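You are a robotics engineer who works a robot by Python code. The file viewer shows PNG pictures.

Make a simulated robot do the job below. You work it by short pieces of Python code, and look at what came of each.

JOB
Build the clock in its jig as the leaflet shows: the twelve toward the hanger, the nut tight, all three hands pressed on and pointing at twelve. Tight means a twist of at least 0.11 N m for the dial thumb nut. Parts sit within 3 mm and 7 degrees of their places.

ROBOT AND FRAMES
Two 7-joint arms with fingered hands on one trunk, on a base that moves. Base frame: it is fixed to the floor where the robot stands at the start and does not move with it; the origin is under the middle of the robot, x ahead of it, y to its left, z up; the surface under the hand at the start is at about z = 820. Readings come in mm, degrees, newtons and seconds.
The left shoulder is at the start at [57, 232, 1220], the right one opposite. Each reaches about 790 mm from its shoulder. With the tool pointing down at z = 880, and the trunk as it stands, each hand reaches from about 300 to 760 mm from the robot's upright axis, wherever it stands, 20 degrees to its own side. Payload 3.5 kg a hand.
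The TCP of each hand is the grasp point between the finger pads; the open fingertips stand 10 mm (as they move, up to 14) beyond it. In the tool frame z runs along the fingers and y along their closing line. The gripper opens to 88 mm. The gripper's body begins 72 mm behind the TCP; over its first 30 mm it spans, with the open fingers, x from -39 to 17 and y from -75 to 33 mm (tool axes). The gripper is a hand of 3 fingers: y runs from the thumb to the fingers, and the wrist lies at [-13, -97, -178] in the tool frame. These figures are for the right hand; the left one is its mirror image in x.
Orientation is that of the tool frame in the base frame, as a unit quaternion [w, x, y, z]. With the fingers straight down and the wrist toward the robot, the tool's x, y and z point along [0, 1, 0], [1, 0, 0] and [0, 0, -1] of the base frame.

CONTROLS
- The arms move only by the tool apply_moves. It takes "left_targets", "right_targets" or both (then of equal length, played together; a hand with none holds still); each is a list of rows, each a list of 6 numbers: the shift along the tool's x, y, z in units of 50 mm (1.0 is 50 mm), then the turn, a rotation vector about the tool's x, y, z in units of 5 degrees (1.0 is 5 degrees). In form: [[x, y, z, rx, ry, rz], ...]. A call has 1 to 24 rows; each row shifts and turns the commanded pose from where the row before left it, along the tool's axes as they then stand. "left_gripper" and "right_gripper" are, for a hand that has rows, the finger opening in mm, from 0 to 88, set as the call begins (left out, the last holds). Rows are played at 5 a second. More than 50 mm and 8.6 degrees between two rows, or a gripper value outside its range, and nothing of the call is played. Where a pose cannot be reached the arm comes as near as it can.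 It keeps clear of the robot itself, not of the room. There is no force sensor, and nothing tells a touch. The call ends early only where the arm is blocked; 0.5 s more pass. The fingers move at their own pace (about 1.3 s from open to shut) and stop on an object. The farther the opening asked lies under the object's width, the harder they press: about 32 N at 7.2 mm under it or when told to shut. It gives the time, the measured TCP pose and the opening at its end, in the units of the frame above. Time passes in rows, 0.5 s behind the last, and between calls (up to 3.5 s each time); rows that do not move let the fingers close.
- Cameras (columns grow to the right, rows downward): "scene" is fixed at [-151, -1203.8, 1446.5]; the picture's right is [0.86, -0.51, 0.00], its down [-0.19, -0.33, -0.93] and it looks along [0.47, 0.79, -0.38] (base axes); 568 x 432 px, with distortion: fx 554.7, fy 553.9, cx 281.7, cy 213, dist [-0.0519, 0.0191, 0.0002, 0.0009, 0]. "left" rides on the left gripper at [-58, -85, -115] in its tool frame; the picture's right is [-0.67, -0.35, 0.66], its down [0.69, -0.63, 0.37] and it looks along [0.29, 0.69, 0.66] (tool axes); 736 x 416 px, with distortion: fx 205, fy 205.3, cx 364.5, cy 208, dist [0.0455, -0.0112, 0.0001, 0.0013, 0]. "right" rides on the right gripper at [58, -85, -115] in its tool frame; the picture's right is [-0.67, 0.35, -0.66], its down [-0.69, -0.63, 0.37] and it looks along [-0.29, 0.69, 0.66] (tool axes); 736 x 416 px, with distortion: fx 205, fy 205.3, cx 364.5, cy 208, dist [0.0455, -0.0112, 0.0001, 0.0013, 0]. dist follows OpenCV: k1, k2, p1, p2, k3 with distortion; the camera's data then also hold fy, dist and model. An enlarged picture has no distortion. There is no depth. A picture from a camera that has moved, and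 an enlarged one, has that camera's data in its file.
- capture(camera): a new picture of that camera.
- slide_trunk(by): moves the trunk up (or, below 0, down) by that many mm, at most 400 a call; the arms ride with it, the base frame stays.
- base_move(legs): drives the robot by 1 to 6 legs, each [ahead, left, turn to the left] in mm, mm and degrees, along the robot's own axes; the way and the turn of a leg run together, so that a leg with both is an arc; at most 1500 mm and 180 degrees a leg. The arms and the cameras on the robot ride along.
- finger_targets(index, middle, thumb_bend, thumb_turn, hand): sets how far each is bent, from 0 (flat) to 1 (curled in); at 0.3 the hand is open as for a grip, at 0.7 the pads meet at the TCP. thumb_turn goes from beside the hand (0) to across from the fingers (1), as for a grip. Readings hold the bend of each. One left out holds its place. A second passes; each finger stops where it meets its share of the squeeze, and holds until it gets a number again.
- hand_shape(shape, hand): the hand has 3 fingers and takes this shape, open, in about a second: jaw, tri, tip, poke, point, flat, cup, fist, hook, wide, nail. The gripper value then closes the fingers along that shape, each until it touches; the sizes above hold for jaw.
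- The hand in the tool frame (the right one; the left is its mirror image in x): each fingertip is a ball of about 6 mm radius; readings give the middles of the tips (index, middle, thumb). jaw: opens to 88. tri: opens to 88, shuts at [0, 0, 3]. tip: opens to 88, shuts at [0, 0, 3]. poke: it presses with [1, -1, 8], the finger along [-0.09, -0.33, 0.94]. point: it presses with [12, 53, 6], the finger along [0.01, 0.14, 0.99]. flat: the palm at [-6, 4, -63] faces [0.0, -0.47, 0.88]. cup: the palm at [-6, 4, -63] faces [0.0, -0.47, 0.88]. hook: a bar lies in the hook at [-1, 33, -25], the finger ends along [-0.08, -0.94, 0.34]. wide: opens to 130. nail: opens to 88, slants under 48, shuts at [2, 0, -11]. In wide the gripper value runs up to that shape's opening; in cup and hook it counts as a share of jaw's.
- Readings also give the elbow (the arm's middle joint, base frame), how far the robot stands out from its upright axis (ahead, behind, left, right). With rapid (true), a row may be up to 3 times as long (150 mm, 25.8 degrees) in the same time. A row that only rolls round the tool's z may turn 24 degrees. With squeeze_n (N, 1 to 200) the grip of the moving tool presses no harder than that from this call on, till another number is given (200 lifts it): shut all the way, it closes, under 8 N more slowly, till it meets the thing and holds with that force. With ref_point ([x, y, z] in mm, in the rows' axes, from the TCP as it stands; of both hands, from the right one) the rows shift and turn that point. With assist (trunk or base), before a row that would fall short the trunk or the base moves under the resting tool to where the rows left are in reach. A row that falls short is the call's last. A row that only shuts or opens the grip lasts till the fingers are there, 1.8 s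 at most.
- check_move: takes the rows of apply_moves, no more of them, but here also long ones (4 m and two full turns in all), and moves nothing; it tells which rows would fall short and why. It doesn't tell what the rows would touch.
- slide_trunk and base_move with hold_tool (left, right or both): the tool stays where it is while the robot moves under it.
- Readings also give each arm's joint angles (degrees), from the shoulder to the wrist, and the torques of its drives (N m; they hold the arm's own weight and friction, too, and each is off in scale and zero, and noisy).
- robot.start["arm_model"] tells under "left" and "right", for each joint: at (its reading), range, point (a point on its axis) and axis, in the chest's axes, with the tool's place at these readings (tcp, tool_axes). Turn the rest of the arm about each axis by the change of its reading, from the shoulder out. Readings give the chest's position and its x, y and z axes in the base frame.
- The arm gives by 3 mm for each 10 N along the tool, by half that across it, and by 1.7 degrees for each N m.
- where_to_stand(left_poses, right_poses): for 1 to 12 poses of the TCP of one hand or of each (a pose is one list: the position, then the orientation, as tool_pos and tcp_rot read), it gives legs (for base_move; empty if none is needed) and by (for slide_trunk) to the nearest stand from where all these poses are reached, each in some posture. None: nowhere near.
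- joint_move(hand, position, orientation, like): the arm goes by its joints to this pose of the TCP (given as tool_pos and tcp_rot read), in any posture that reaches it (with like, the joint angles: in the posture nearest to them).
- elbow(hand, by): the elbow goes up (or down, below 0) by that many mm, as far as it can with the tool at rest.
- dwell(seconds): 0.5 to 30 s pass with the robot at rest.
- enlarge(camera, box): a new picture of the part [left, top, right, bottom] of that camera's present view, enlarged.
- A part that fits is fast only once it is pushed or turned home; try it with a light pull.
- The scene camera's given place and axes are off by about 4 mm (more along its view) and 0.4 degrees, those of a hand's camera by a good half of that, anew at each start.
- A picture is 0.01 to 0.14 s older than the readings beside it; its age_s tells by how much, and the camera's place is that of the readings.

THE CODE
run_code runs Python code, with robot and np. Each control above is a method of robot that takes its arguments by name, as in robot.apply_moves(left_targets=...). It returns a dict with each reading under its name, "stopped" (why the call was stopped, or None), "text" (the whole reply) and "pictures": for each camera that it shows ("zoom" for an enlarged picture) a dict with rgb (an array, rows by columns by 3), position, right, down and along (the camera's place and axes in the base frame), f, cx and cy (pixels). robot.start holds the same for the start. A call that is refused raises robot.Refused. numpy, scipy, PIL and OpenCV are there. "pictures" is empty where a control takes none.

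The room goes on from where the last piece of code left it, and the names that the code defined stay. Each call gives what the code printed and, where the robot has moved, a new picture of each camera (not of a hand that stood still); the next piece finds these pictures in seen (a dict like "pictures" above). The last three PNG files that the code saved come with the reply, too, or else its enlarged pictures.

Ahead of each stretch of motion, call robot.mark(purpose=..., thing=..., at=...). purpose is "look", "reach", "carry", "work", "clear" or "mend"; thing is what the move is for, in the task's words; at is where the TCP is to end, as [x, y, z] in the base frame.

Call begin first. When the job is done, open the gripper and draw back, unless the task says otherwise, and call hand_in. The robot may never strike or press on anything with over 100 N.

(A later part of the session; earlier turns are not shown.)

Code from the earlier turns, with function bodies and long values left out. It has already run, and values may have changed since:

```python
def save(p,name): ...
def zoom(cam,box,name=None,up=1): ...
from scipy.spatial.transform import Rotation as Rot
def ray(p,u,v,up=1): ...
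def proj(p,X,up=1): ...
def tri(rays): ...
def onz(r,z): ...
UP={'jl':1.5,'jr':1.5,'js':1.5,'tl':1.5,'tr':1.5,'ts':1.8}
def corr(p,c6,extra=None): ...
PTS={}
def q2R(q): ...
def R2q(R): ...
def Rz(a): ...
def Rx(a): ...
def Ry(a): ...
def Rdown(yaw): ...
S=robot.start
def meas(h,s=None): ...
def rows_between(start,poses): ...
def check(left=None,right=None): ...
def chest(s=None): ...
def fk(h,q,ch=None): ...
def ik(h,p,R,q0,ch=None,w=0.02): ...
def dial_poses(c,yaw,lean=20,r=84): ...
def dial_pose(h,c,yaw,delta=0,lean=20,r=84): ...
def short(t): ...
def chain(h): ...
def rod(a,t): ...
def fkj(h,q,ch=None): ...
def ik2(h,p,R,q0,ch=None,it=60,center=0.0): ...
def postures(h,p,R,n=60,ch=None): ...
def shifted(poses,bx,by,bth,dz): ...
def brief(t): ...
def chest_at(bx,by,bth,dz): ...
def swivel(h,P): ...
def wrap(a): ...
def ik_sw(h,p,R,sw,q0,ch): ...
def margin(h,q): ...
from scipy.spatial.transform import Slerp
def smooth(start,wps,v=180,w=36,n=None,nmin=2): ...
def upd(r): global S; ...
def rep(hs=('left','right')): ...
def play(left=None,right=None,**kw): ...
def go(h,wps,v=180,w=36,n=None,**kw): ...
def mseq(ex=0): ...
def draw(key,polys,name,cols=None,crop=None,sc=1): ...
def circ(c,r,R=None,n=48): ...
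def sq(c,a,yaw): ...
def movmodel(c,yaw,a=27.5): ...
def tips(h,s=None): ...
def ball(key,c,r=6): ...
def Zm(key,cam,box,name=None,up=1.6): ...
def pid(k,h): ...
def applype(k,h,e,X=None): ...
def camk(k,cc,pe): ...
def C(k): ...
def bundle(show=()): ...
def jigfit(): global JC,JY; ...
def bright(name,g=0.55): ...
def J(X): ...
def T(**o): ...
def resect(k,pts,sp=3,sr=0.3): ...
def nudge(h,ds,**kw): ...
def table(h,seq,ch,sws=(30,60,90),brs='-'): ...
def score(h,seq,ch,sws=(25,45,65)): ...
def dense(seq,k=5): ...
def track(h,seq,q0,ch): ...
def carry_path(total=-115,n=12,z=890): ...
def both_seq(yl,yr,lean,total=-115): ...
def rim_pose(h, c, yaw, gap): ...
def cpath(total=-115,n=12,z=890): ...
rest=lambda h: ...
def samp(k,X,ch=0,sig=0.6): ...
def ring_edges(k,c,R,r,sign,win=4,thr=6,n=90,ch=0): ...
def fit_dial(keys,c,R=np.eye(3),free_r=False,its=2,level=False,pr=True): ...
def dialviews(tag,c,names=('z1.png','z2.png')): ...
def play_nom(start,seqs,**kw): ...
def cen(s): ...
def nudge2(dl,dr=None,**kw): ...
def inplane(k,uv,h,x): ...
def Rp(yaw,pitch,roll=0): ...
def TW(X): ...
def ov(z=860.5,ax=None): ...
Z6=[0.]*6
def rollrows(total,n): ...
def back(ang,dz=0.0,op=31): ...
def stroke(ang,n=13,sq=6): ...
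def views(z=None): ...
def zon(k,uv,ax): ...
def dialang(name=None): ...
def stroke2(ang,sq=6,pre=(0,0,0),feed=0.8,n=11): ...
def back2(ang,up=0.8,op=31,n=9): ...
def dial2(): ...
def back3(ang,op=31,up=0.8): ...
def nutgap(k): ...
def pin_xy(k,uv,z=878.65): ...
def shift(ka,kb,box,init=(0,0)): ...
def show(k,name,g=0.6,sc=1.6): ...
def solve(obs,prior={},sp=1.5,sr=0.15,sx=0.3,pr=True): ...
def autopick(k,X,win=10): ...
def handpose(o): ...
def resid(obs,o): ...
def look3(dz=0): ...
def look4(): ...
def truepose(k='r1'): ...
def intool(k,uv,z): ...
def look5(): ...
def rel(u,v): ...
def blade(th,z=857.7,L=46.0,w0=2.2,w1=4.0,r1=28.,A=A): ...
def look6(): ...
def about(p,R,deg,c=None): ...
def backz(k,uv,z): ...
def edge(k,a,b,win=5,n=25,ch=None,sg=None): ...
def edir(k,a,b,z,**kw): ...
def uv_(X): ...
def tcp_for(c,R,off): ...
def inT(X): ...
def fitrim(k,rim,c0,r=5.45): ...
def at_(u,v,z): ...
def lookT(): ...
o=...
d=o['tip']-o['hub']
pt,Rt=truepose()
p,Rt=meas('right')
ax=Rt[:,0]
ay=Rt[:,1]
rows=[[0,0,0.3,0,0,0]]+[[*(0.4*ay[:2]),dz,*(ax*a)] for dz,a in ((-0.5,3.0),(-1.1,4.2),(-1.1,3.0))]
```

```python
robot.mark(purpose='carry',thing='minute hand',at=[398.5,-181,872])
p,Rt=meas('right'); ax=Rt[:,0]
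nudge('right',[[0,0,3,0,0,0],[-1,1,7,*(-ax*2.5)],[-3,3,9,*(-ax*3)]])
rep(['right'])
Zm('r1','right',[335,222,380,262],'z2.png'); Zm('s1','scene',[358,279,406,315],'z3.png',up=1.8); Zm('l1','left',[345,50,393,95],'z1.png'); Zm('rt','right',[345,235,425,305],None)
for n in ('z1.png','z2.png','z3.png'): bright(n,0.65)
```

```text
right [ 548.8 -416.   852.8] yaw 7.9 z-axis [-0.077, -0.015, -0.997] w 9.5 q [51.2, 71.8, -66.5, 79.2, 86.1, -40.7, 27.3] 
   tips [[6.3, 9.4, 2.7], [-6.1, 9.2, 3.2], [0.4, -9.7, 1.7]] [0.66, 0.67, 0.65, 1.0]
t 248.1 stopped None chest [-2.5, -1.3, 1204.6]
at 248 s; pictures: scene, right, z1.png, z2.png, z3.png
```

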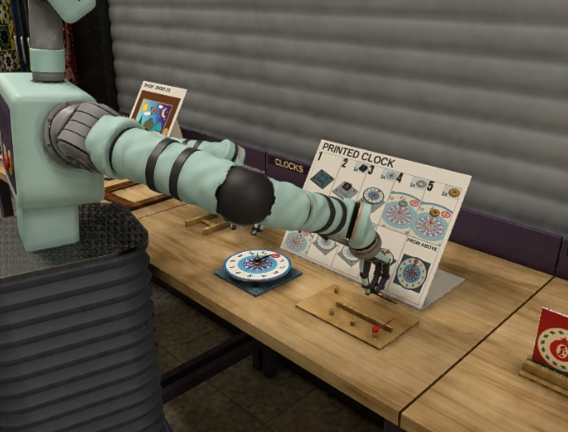

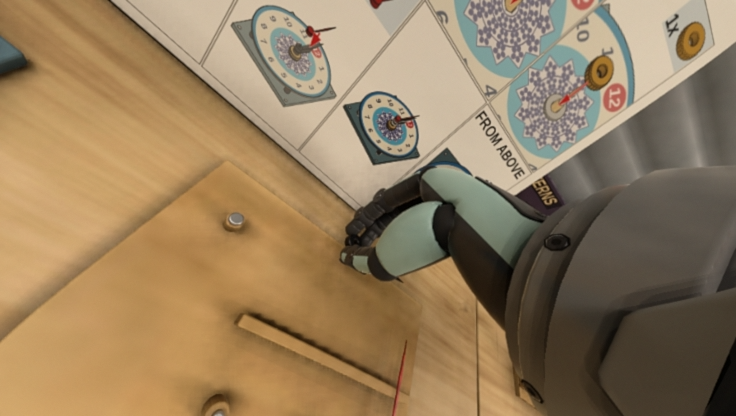

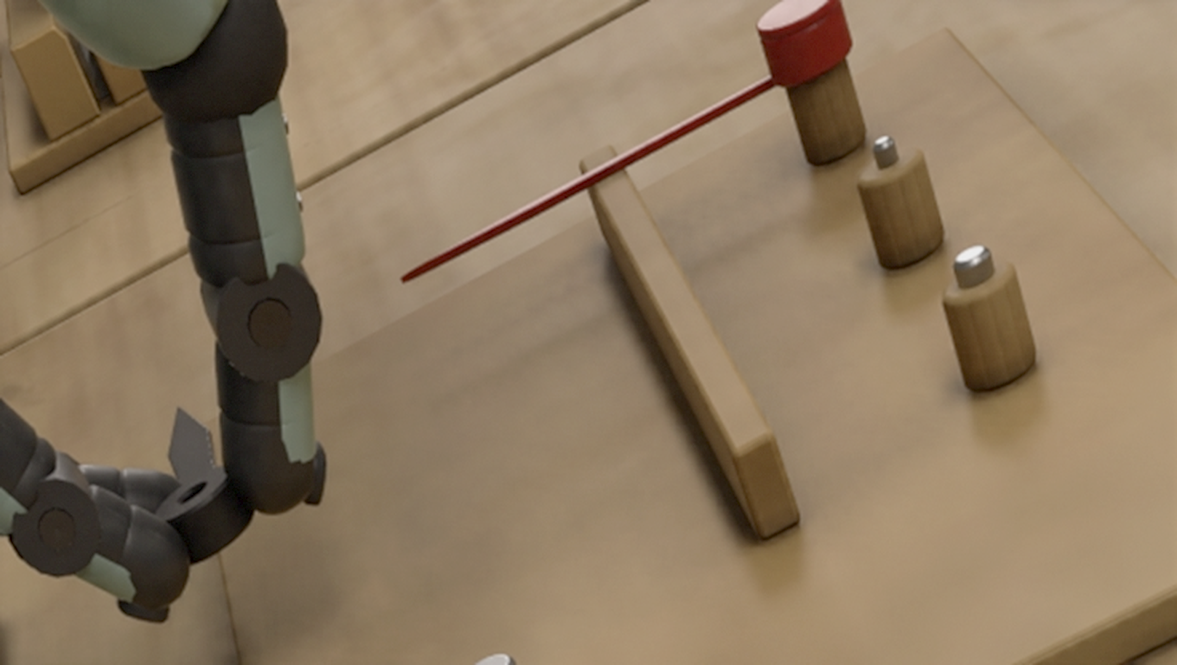

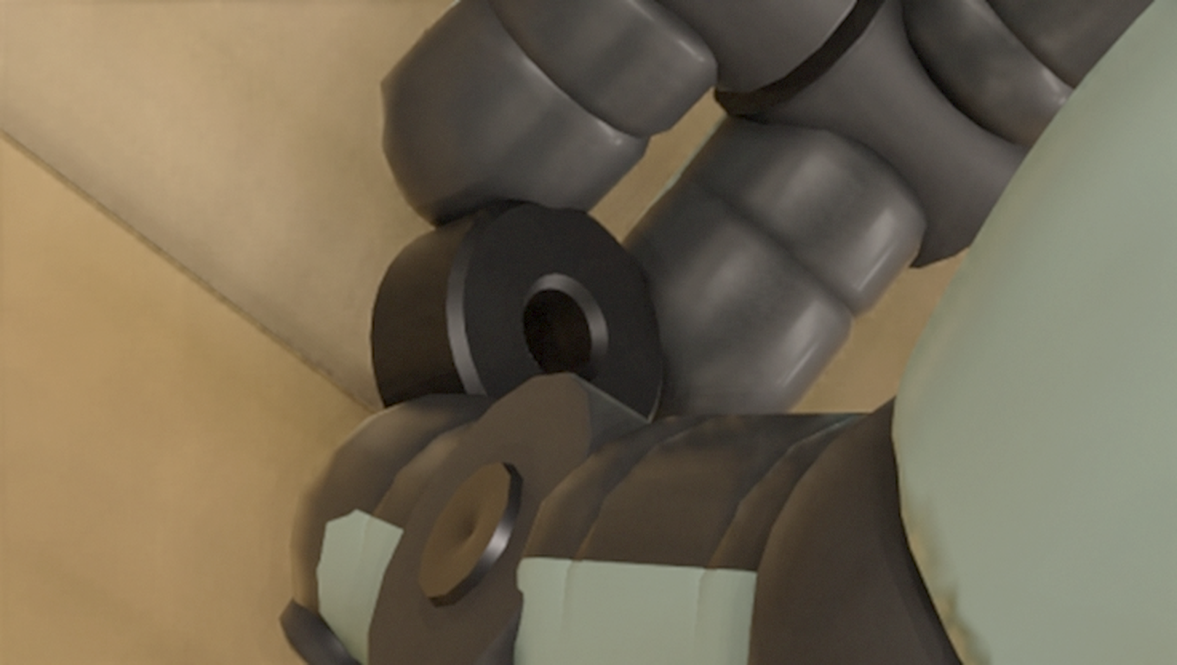

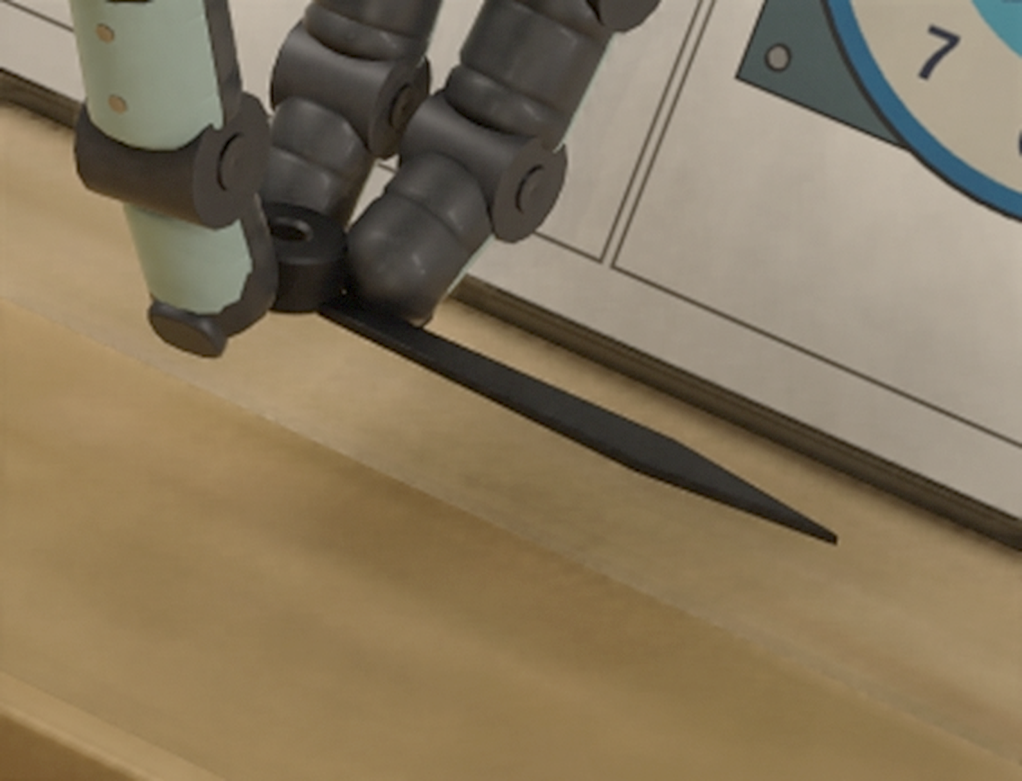

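```python
bright('z1.png',1.0); show('rt','z1.png',g=0.7)
o=solve(dict(hub=dict(r1=(565,326),s1=(291,229),l1=(195,493)),tip=dict(l1=(179,408),s1=(836,539)),
 cL=dict(l1=(168,459),s1=(673,439)),cR=dict(l1=(210,433),s1=(637,464)),
 peg2=dict(l1=(972,255)),peg3=dict(l1=(883,143)),sectip=dict(l1=(404,278))),prior={n:PTS[n] for n in ('peg2','peg3','sectip')},sx=0.3)
handpose(o)
pt,Rt=truepose(); print(pt,{n:inT(o[n]) for n in ('hub','tip','cL','cR')})
```

```text
('right', 548.8, -416.0, 852.8) [-0.55 -0.56 -0.18 -0.    0.    0.  ]
('left', 444.2, -23.2, 866.5) [ 0.16 -0.62  0.56 -0.04  0.08 -0.01]
{'hub': array([ 548.47, -414.6 ,  851.52]), 'tip': array([ 565.87, -477.09,  843.22]), 'cL': array([ 563.68, -455.72,  843.99]), 'cR': array([ 556.99, -458.01,  844.33]), 'peg2': array([ 441.9 , -417.96,  840.37]), 'peg3': array([ 455.18, -471.25,  840.24]), 'sectip': array([ 534.72, -508.19,  838.5 ])} rms 0.38 max 1.1
blade dir -74.7 normal [ 0.06 -0.03  1.  ] hub->tip -74.4 dz -8.31 len 64.9
[ 546.51 -415.67  852.28] {'hub': array([0.8, 2.1, 0.6]), 'tip': array([-63.5,  11.5,   8.5]), 'cL': array([-42. ,  12.1,   7.6]), 'cR': array([-43.3,   5.2,   7.8])}
at 248 s; pictures: z1.png
```

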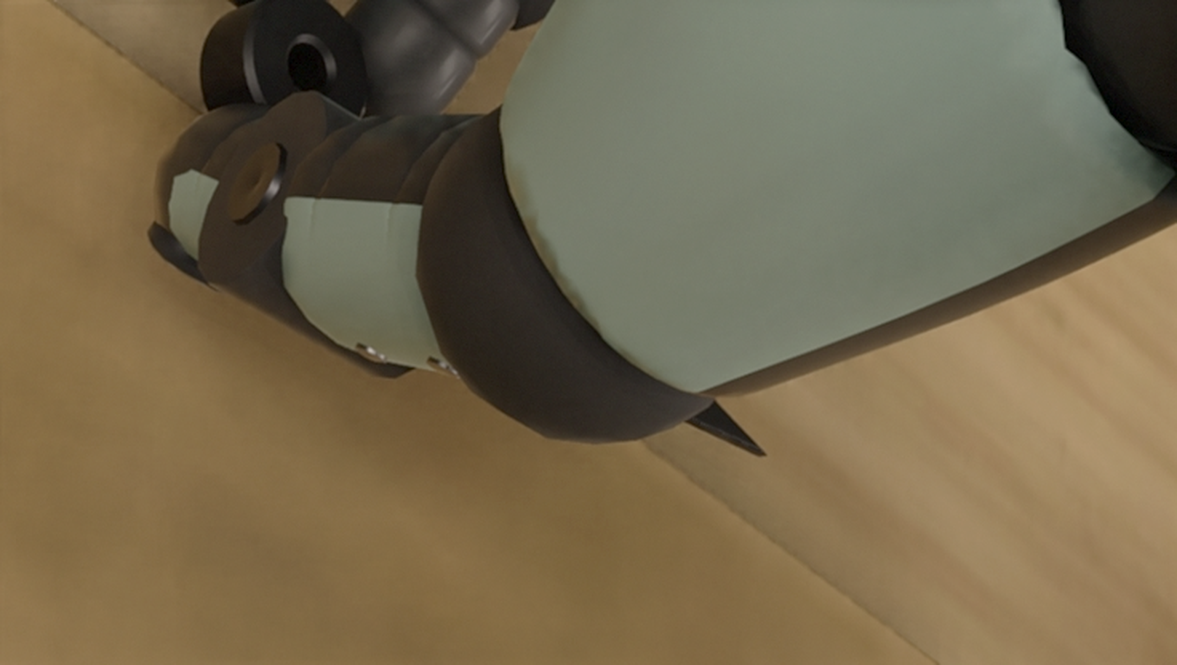

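```python
def partframe(o,dz0=5.2):
    mid=(o['cL']+o['cR'])/2; ey=o['cL']-o['cR']; ey/=np.linalg.norm(ey)
    d=o['tip']-o['hub']; ey=ey-d*(d@ey)/(d@d); ey/=np.linalg.norm(ey)
    ex=Rot.from_rotvec(-ey*np.arcsin(dz0/np.linalg.norm(d))).apply(d/np.linalg.norm(d))
    return np.stack([ex,ey,np.cross(ex,ey)],1)
Rpart=partframe(o); print(Rpart)
RTP=Rt.T@Rpart; HUB_T=Rt.T@(o['hub']-pt)
Rf=Rz(15.0)@RTP.T
p,Rm=meas('right'); off=p-pt; print(off)
print('final tool',np.degrees(np.arctan2(Rf[1,1],Rf[0,1])),Rf[:,2])
tgt=np.array([398.5,-181.0,888.5])-Rf@HUB_T
sl=Slerp([0,1],Rot.from_matrix(np.array([Rm,Rf])))
wp=[(np.array([522,-385,872.]),sl(0.2).as_matrix()),(np.array([440,-255,893.]),sl(0.68).as_matrix()),(tgt+off*0.3+[2.5,-5,3],sl(0.97).as_matrix()),(tgt+off*0.3,Rf)]
print(check(right=wp+[(tgt-[0,0,20],Rf)]))
go('right',wp,v=150,w=36)
rep(['right'])
def lookS():
    Zm('r1','right',[325,215,385,270],'z2.png'); Zm('s2','scene',[246,232,294,268],'z3.png',up=1.8); Zm('l2','left',[372,84,444,142],'z1.png'); Zm('rt','right',[345,235,425,305],None)
    for n in ('z1.png','z2.png','z3.png'): bright(n,0.65)
lookS()
```

```text
[[ 0.27  0.96  0.06]
 [-0.96  0.27 -0.03]
 [-0.05 -0.05  1.  ]]
[ 2.29 -0.33  0.52]
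final tool 96.8758951857635 [ 0.05 -0.01 -1.  ]
every row is in reach
right fingertips at the last pose, as now bent (base frame): [[389.0, -174.0, 865.0], [403.0, -173.0, 866.0], [398.0, -193.0, 867.0]]
right [ 398.4 -182.9  888.5] yaw 96.9 z-axis [0.047, -0.011, -0.999] w 9.5 q [50.8, 66.5, -61.7, 108.9, 118.1, -62.2, -40.8] 
   tips [[6.3, 9.4, 2.7], [-6.1, 9.2, 3.2], [0.4, -9.7, 1.7]] [0.66, 0.67, 0.65, 1.0]
t 251.8 stopped None chest [-2.1, -1.3, 1205.5]
at 252 s; pictures: scene, right, z1.png, z2.png, z3.png
```

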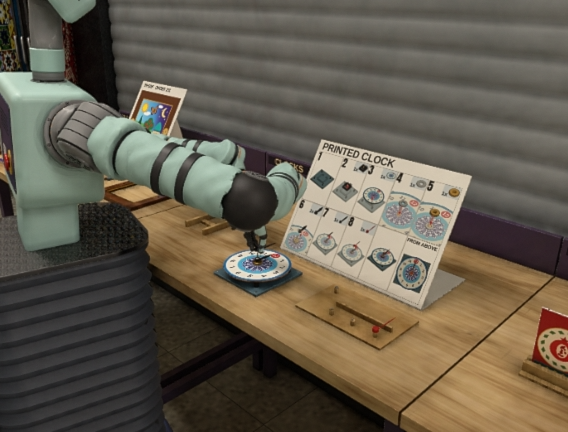

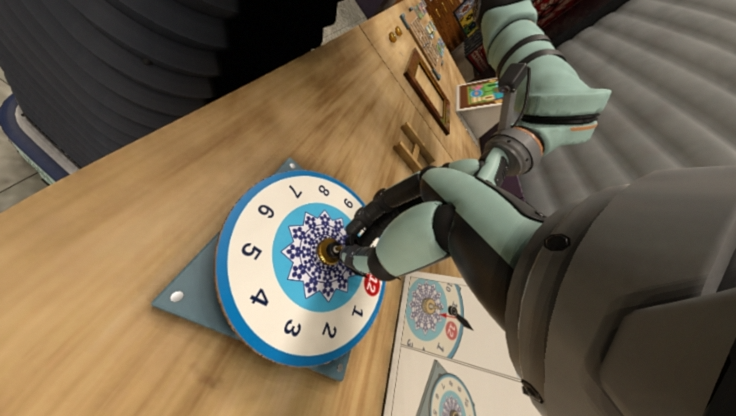

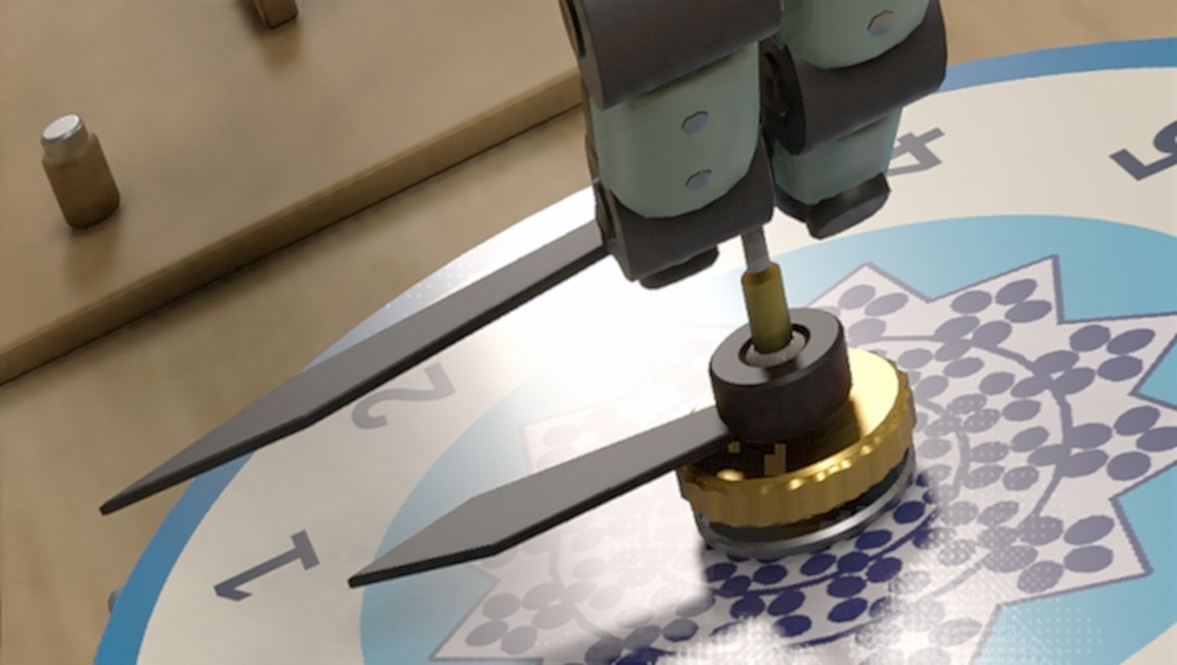

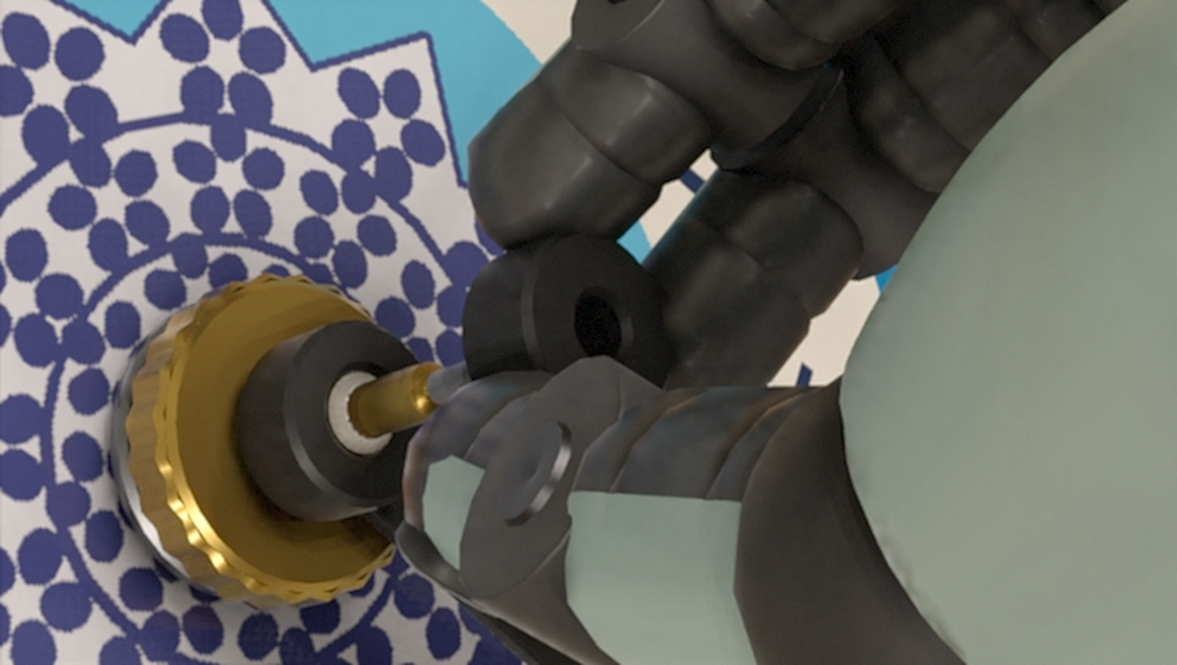

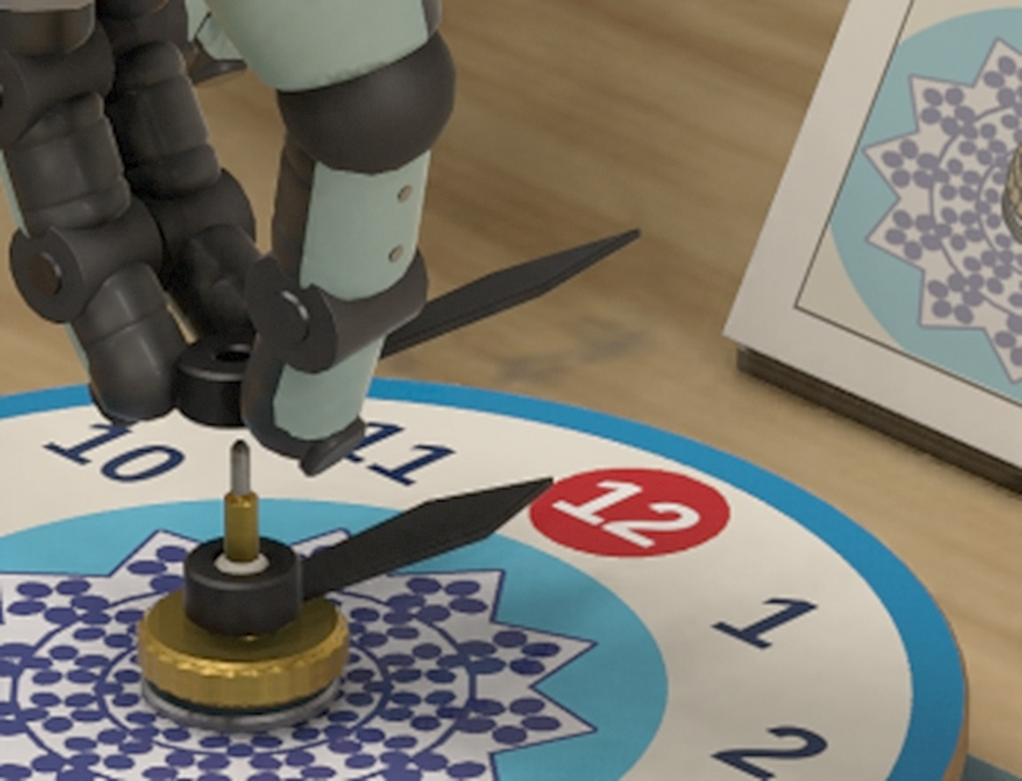

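```python
show('rt','z1.png',g=0.7)
o=solve(dict(hub=dict(r1=(603,320),s2=(233,355)),tip=dict(l2=(101,507),s2=(638,230)),
 cL=dict(l2=(305,418),s2=(515,263)),cR=dict(l2=(281,387),s2=(546,286)),
 pin=dict(s2=(239,442)),brass=dict(s2=(240,496),l2=(761,270),r1=(432,387)),hh=dict(s2=(241,562),l2=(775,343),r1=(362,411)),htip=dict(s2=(552,479),l2=(350,580))),
 prior=dict(pin=np.array([398.5,-181,878.2]),htip=np.array([443,-171.6,858.7])),sx=0.4)
handpose(o); Rq=partframe(o); print(Rq[:,2],np.degrees(np.arctan2(Rq[1,0],Rq[0,0])))
pt,Rt=truepose(); print(pt,{n:inT(o[n]) for n in ('hub','tip','cL','cR')})
print('hub - axis',o['hub']-o['brass'])
```

```text
('right', 398.4, -182.9, 888.5) [ 1.88 -0.54  0.41 -0.01 -0.01 -0.  ]
('left', 444.3, -23.0, 866.5) [ 0.36  2.19  2.28 -0.01  0.08 -0.08]
{'hub': array([ 398.32, -180.14,  888.26]), 'tip': array([ 460.82, -160.95,  881.02]), 'cL': array([ 441.15, -164.81,  881.89]), 'cR': array([ 442.89, -170.65,  881.94]), 'pin': array([ 398.43, -181.  ,  878.13]), 'brass': array([ 398.29, -181.58,  871.89]), 'hh': array([ 398.28, -181.71,  864.05]), 'htip': array([ 443.11, -171.8 ,  858.72])} rms 1.23 max 4.6
blade dir 19.8 normal [0.04 0.02 1.  ] hub->tip 17.1 dz -7.23 len 65.4
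[0.03 0.02 1.  ] 17.102990010965456
[ 399.43 -182.68  889.54] {'hub': array([0.9, 2.7, 1.2]), 'tip': array([-63.1,  14.4,  11.1]), 'cL': array([-43.2,  12.9,   9.4]), 'cR': array([-44.2,   6.9,   9.5])}
hub - axis [ 0.03  1.43 16.36]
at 252 s; pictures: z1.png
```

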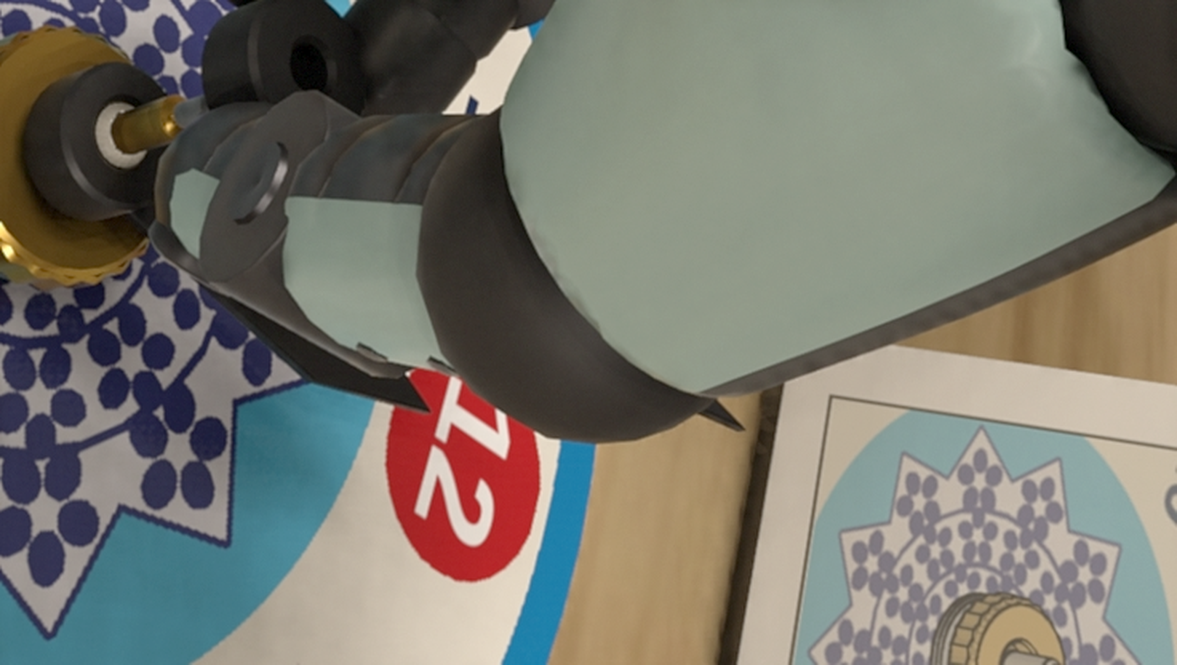

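```python
Zm('s3','scene',[252,247,264,256],'z3.png',up=1.8); bright('z3.png',0.55)
Zm('r3','right',[332,232,364,258],'z2.png'); bright('z2.png',0.5)
o=solve(dict(hub=dict(r1=(603,320),s2=(233,355),rt=(311,65)),tip=dict(l2=(101,507),s2=(638,230),rt=(743,428)),
 cL=dict(l2=(305,418),s2=(515,263)),cR=dict(l2=(281,387),s2=(546,286)),peg1=dict(l2=(62,127)),
 pin=dict(s2=(239,442)),brass=dict(s2=(240,496),l2=(761,268),r1=(432,387)),hh=dict(s2=(241,562),l2=(775,340),r1=(364,410)),htip=dict(s2=(552,479),l2=(350,577),rt=(429,410))),
 prior=dict(pin=np.array([398.5,-181,878.2]),htip=np.array([443,-171.6,858.7]),peg1=PTS['peg1']),sx=0.4)
handpose(o); Rq=partframe(o); print(Rq[:,2],np.degrees(np.arctan2(Rq[1,0],Rq[0,0])))
pt,Rt=truepose(); print(pt,{n:inT(o[n]) for n in ('hub','tip','cL','cR')})
print('hub - axis',o['hub']-o['brass'])
```

```text
('right', 398.4, -182.9, 888.5) [ 1.59 -0.98  1.24 -0.01 -0.06  0.06]
('left', 444.3, -23.0, 866.5) [ 0.68  2.14  2.08  0.04  0.07 -0.15]
{'hub': array([ 398.45, -179.94,  888.14]), 'tip': array([ 460.92, -160.9 ,  880.81]), 'cL': array([ 441.25, -164.57,  881.74]), 'cR': array([ 442.98, -170.41,  881.78]), 'peg1': array([ 502.6 , -351.56,  840.56]), 'pin': array([ 398.43, -181.  ,  878.13]), 'brass': array([ 398.36, -181.39,  871.83]), 'hh': array([ 398.35, -181.5 ,  864.09]), 'htip': array([ 443.11, -171.8 ,  858.73])} rms 1.17 max 4.7
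blade dir 19.3 normal [0.04 0.02 1.  ] hub->tip 16.9 dz -7.33 len 65.3
[0.03 0.02 1.  ] 16.97240309268058
[ 399.13 -183.12  890.36] {'hub': array([0.4, 3.3, 2.2]), 'tip': array([-63.5,  14.8,  12.3]), 'cL': array([-43.6,  13.5,  10.4]), 'cR': array([-44.6,   7.5,  10.5])}
hub - axis [ 0.09  1.46 16.31]
at 252 s; pictures: z3.png, z2.png
```

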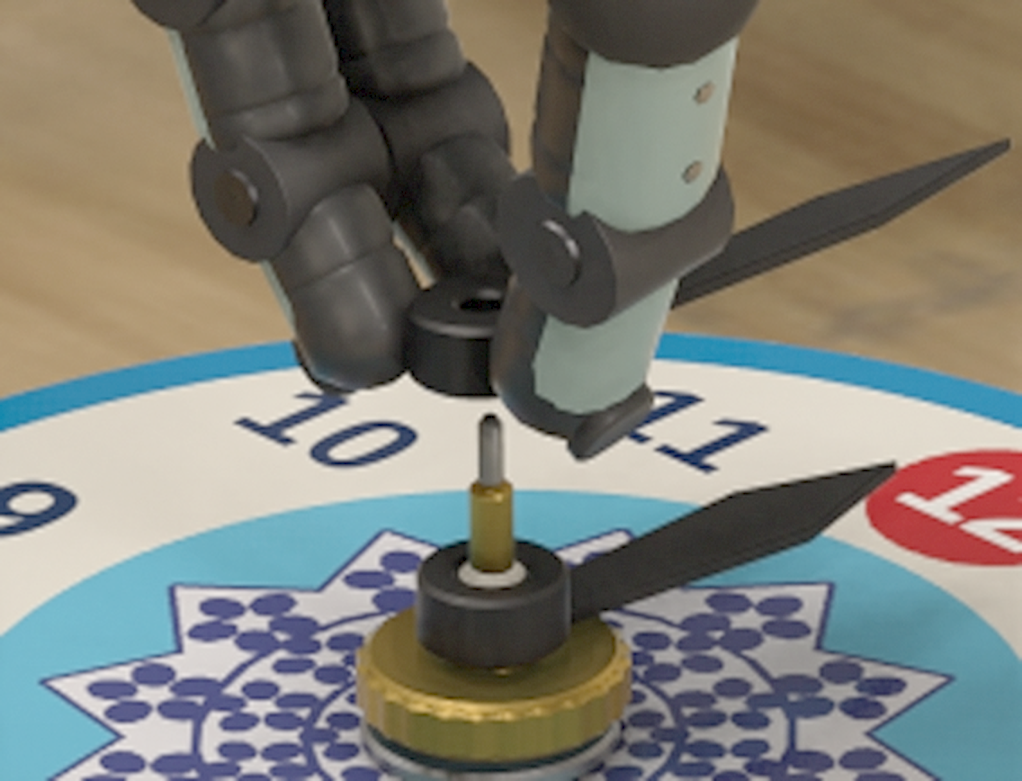

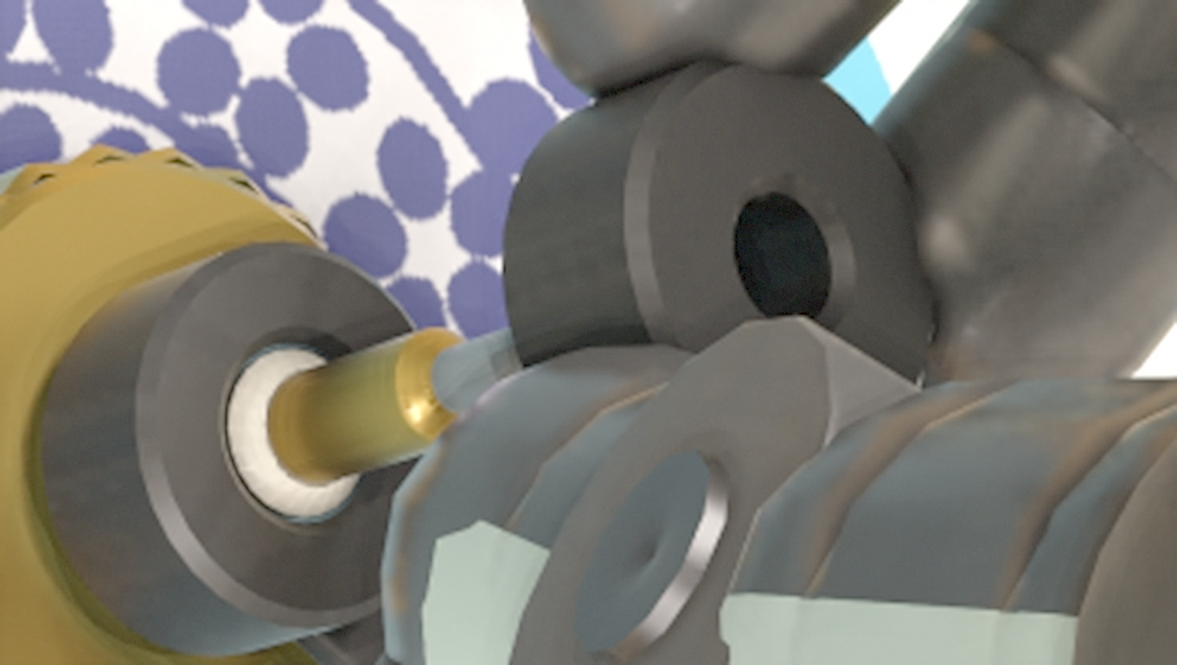

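```python
nudge('right',[[0.15,-0.9,-1.5,0.6,-1.7,-2.0],[0,0,-3.5,0,0,0],[0,0,-3.7,0,0,0]])
rep(['right'])
def lookS():
    Zm('r1','right',[332,228,372,262],'z2.png'); Zm('s2','scene',[250,240,286,266],'z3.png',up=1.8); Zm('l2','left',[372,84,444,142],'z1.png'); Zm('rt','right',[345,235,425,305],None)
    for n in ('z1.png','z2.png','z3.png'): bright(n,0.55 if n!='z1.png' else 0.7)
lookS()
```

```text
right [ 397.4 -183.7  879.8] yaw 94.9 z-axis [0.072, 0.001, -0.997] w 9.5 q [49.3, 67.4, -62.5, 109.7, 115.1, -57.4, -41.8] 
   tips [[6.3, 9.4, 2.7], [-6.1, 9.2, 3.2], [0.4, -9.7, 1.7]] [0.66, 0.67, 0.65, 1.0]
t 252.7 stopped None chest [-1.9, -1.2, 1205.3]
at 253 s; pictures: scene, right, z1.png, z2.png, z3.png
```

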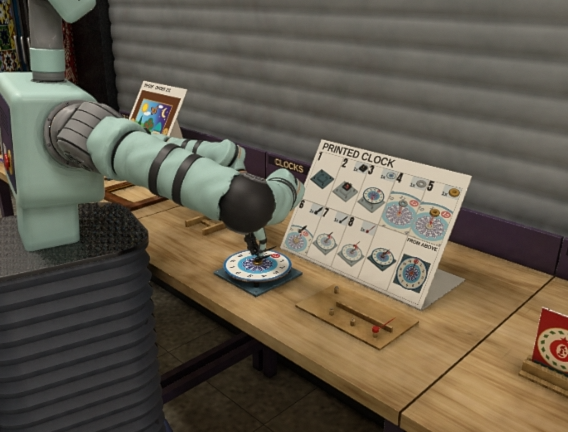

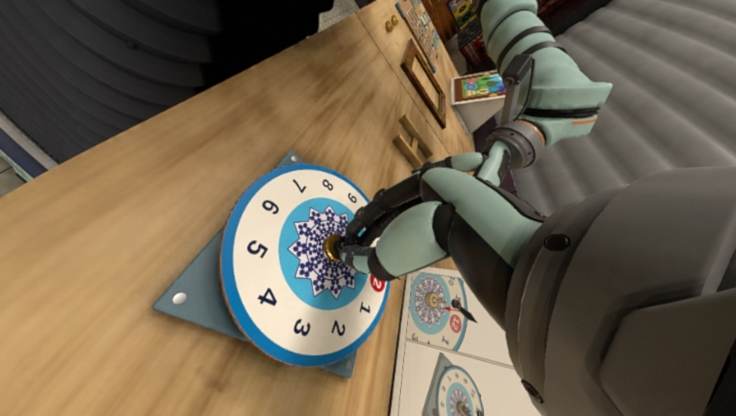

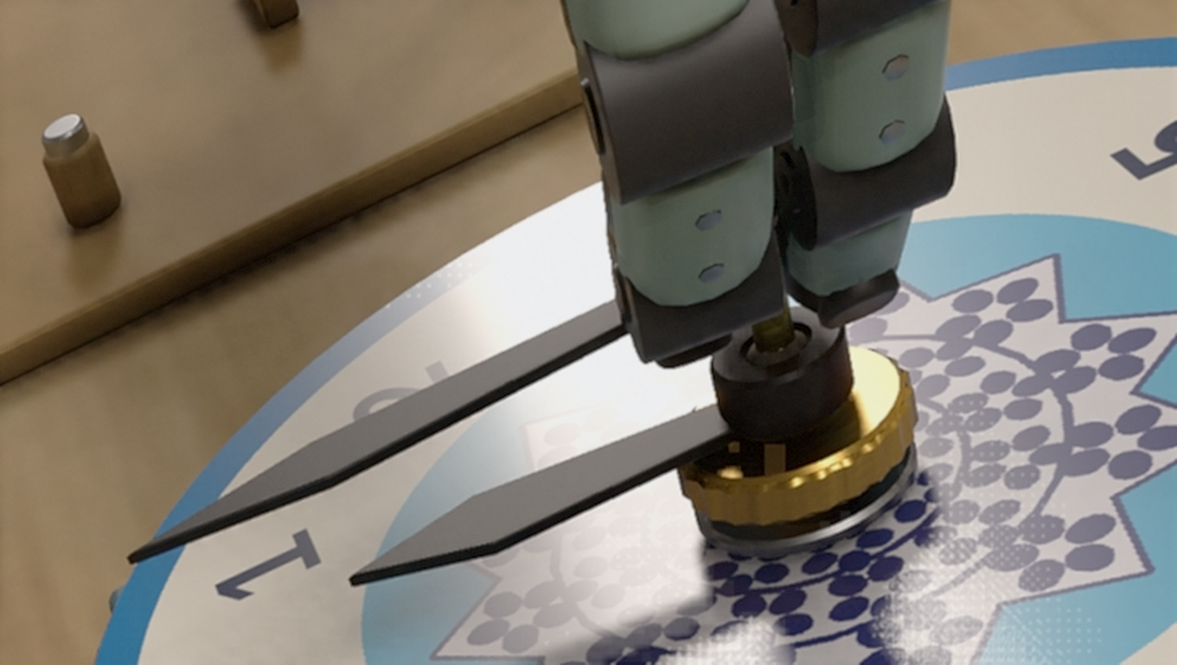

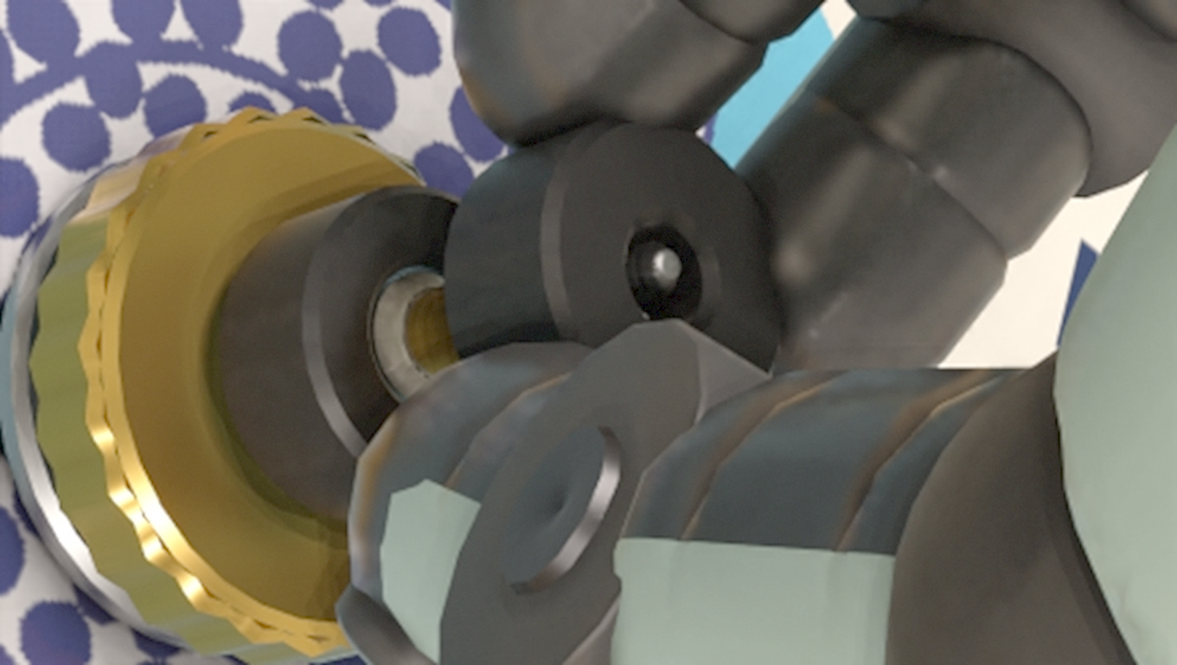

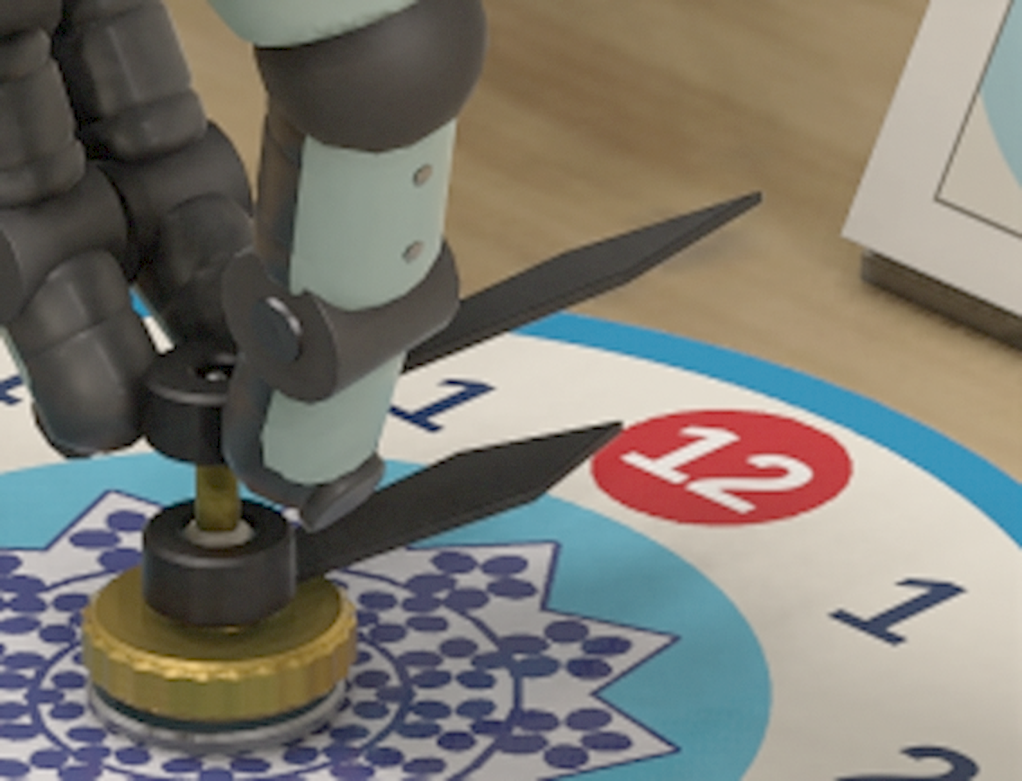

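```python
show('rt','z1.png',g=0.7)
def mfit(tipl,tips_,cLl,cLs,cRl,cRs,hubr,hubs,extra={}):
    ob=dict(hub=dict(r1=hubr,s2=hubs),tip=dict(l2=tipl,s2=tips_),cL=dict(l2=cLl,s2=cLs),cR=dict(l2=cRl,s2=cRs),peg1=dict(l2=(62,127))); ob.update(extra)
    o=solve(ob,prior=dict(htip=np.array([443,-171.6,858.7]),peg1=PTS['peg1'],**({'pin':np.array([398.4,-181,878.2])} if 'pin' in extra else {})),sx=0.4)
    handpose(o); Rq=partframe(o); print(Rq[:,2],np.degrees(np.arctan2(Rq[1,0],Rq[0,0]))); return o
o=mfit((128,555),(760,193),(330,479),(594,241),(309,444),(630,270),(668,272),(215,373),dict(pin=dict(r1=(665,266),s2=(214,375)),htip=dict(s2=(621,423),l2=(351,577))))
pt,Rt=truepose(); print(pt,{n:inT(o[n]) for n in ('hub','tip','cL','cR')})
for nm,k,a,b in [('Rlong','l2',(610,303),(312,443)),('Llong','l2',(620,329),(334,477)),('sL','s2',(462,291),(592,242)),('sRlow','s2',(412,368),(628,278))]:
    e=edir(k,a,b,873.5,win=3); print(nm,np.round(e[0],1),e[1],np.round(e[3],2))
```

```text
('right', 397.4, -183.7, 879.8) [ 0.6  -0.09  0.22 -0.   -0.   -0.  ]
('left', 444.4, -23.0, 866.5) [ 1.61 -0.82  0.44 -0.01  0.14 -0.12]
{'hub': array([ 398.49, -181.4 ,  878.42]), 'tip': array([ 461.59, -164.42,  873.16]), 'cL': array([ 442.18, -167.45,  873.63]), 'cR': array([ 443.26, -173.3 ,  873.73]), 'peg1': array([ 502.77, -351.47,  840.46]), 'pin': array([ 398.42, -181.07,  878.11]), 'htip': array([ 443.25, -171.97,  858.79])} rms 1.36 max 5.5
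blade dir 17.5 normal [0.02 0.02 1.  ] hub->tip 15.1 dz -5.26 len 65.3
[-0.    0.01  1.  ] 15.106025751472256
[ 398.62 -184.1   880.15] {'hub': array([0. , 2.7, 1.7]), 'tip': array([-63.8,  14.2,  11.5]), 'cL': array([-44.3,  12.9,   9.7]), 'cR': array([-44.8,   7. ,   9.6])}
Rlong 14.7 [ 428.25 -178.05] 0.02
Llong 19.4 [ 426.71 -171.87] 0.02
sL 13.3 [ 436.04 -168.08] 0.11
sRlow 13.4 [ 430.02 -177.58] 0.01
at 253 s; pictures: z1.png
```

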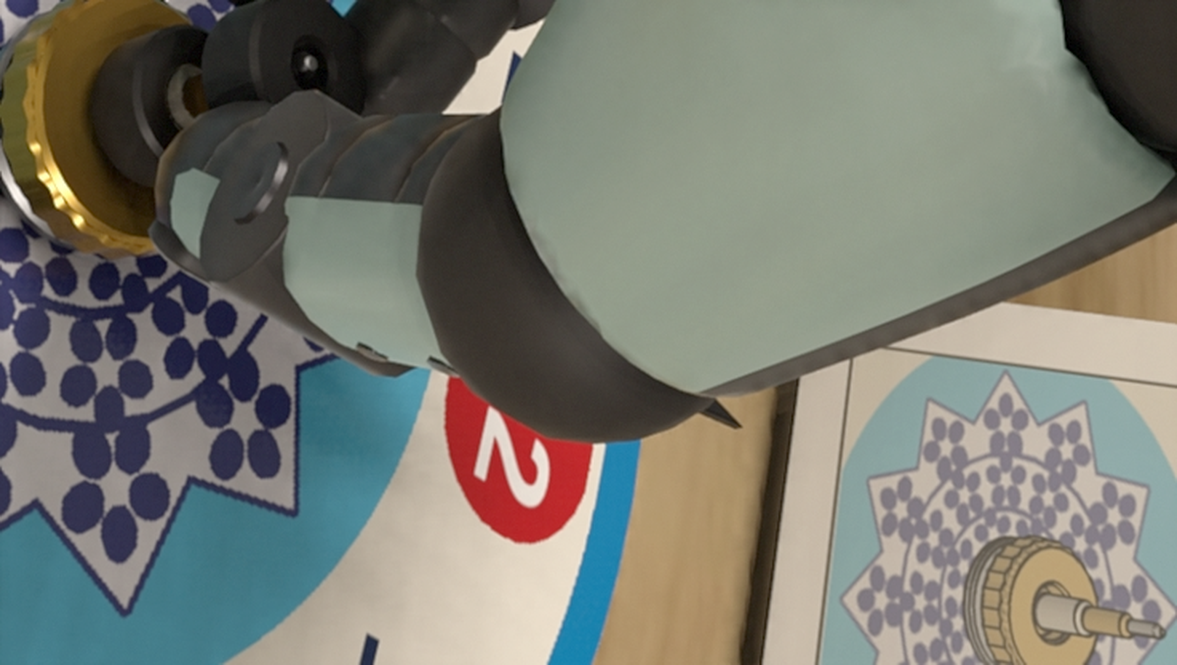

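```python
robot.mark(purpose='work',thing='minute hand',at=[398.5,-183.5,871])
nudge('right',[[0,0.2,-1.8,0,0,-1.0],[0,0,-2.2,0,0,0],[0,0,-1.9,0,0,0]])
rep(['right']); print(S['right_joint torques']); lookS()
```

```text
right [ 398.  -183.3  873.4] yaw 93.9 z-axis [0.07, 0.0, -0.998] w 9.5 q [48.7, 66.9, -62.7, 109.4, 113.7, -56.3, -41.2] 
   tips [[6.3, 9.4, 2.7], [-6.7, 10.2, 2.5], [0.4, -9.7, 1.7]] [0.67, 0.67, 0.65, 1.0]
t 253.6 stopped None chest [-1.8, -1.1, 1205.3]
[9.2, 8.0, 5.91, 0.93, 0.14, 0.24, 0.11]
at 254 s; pictures: scene, right, z1.png, z2.png, z3.png
```

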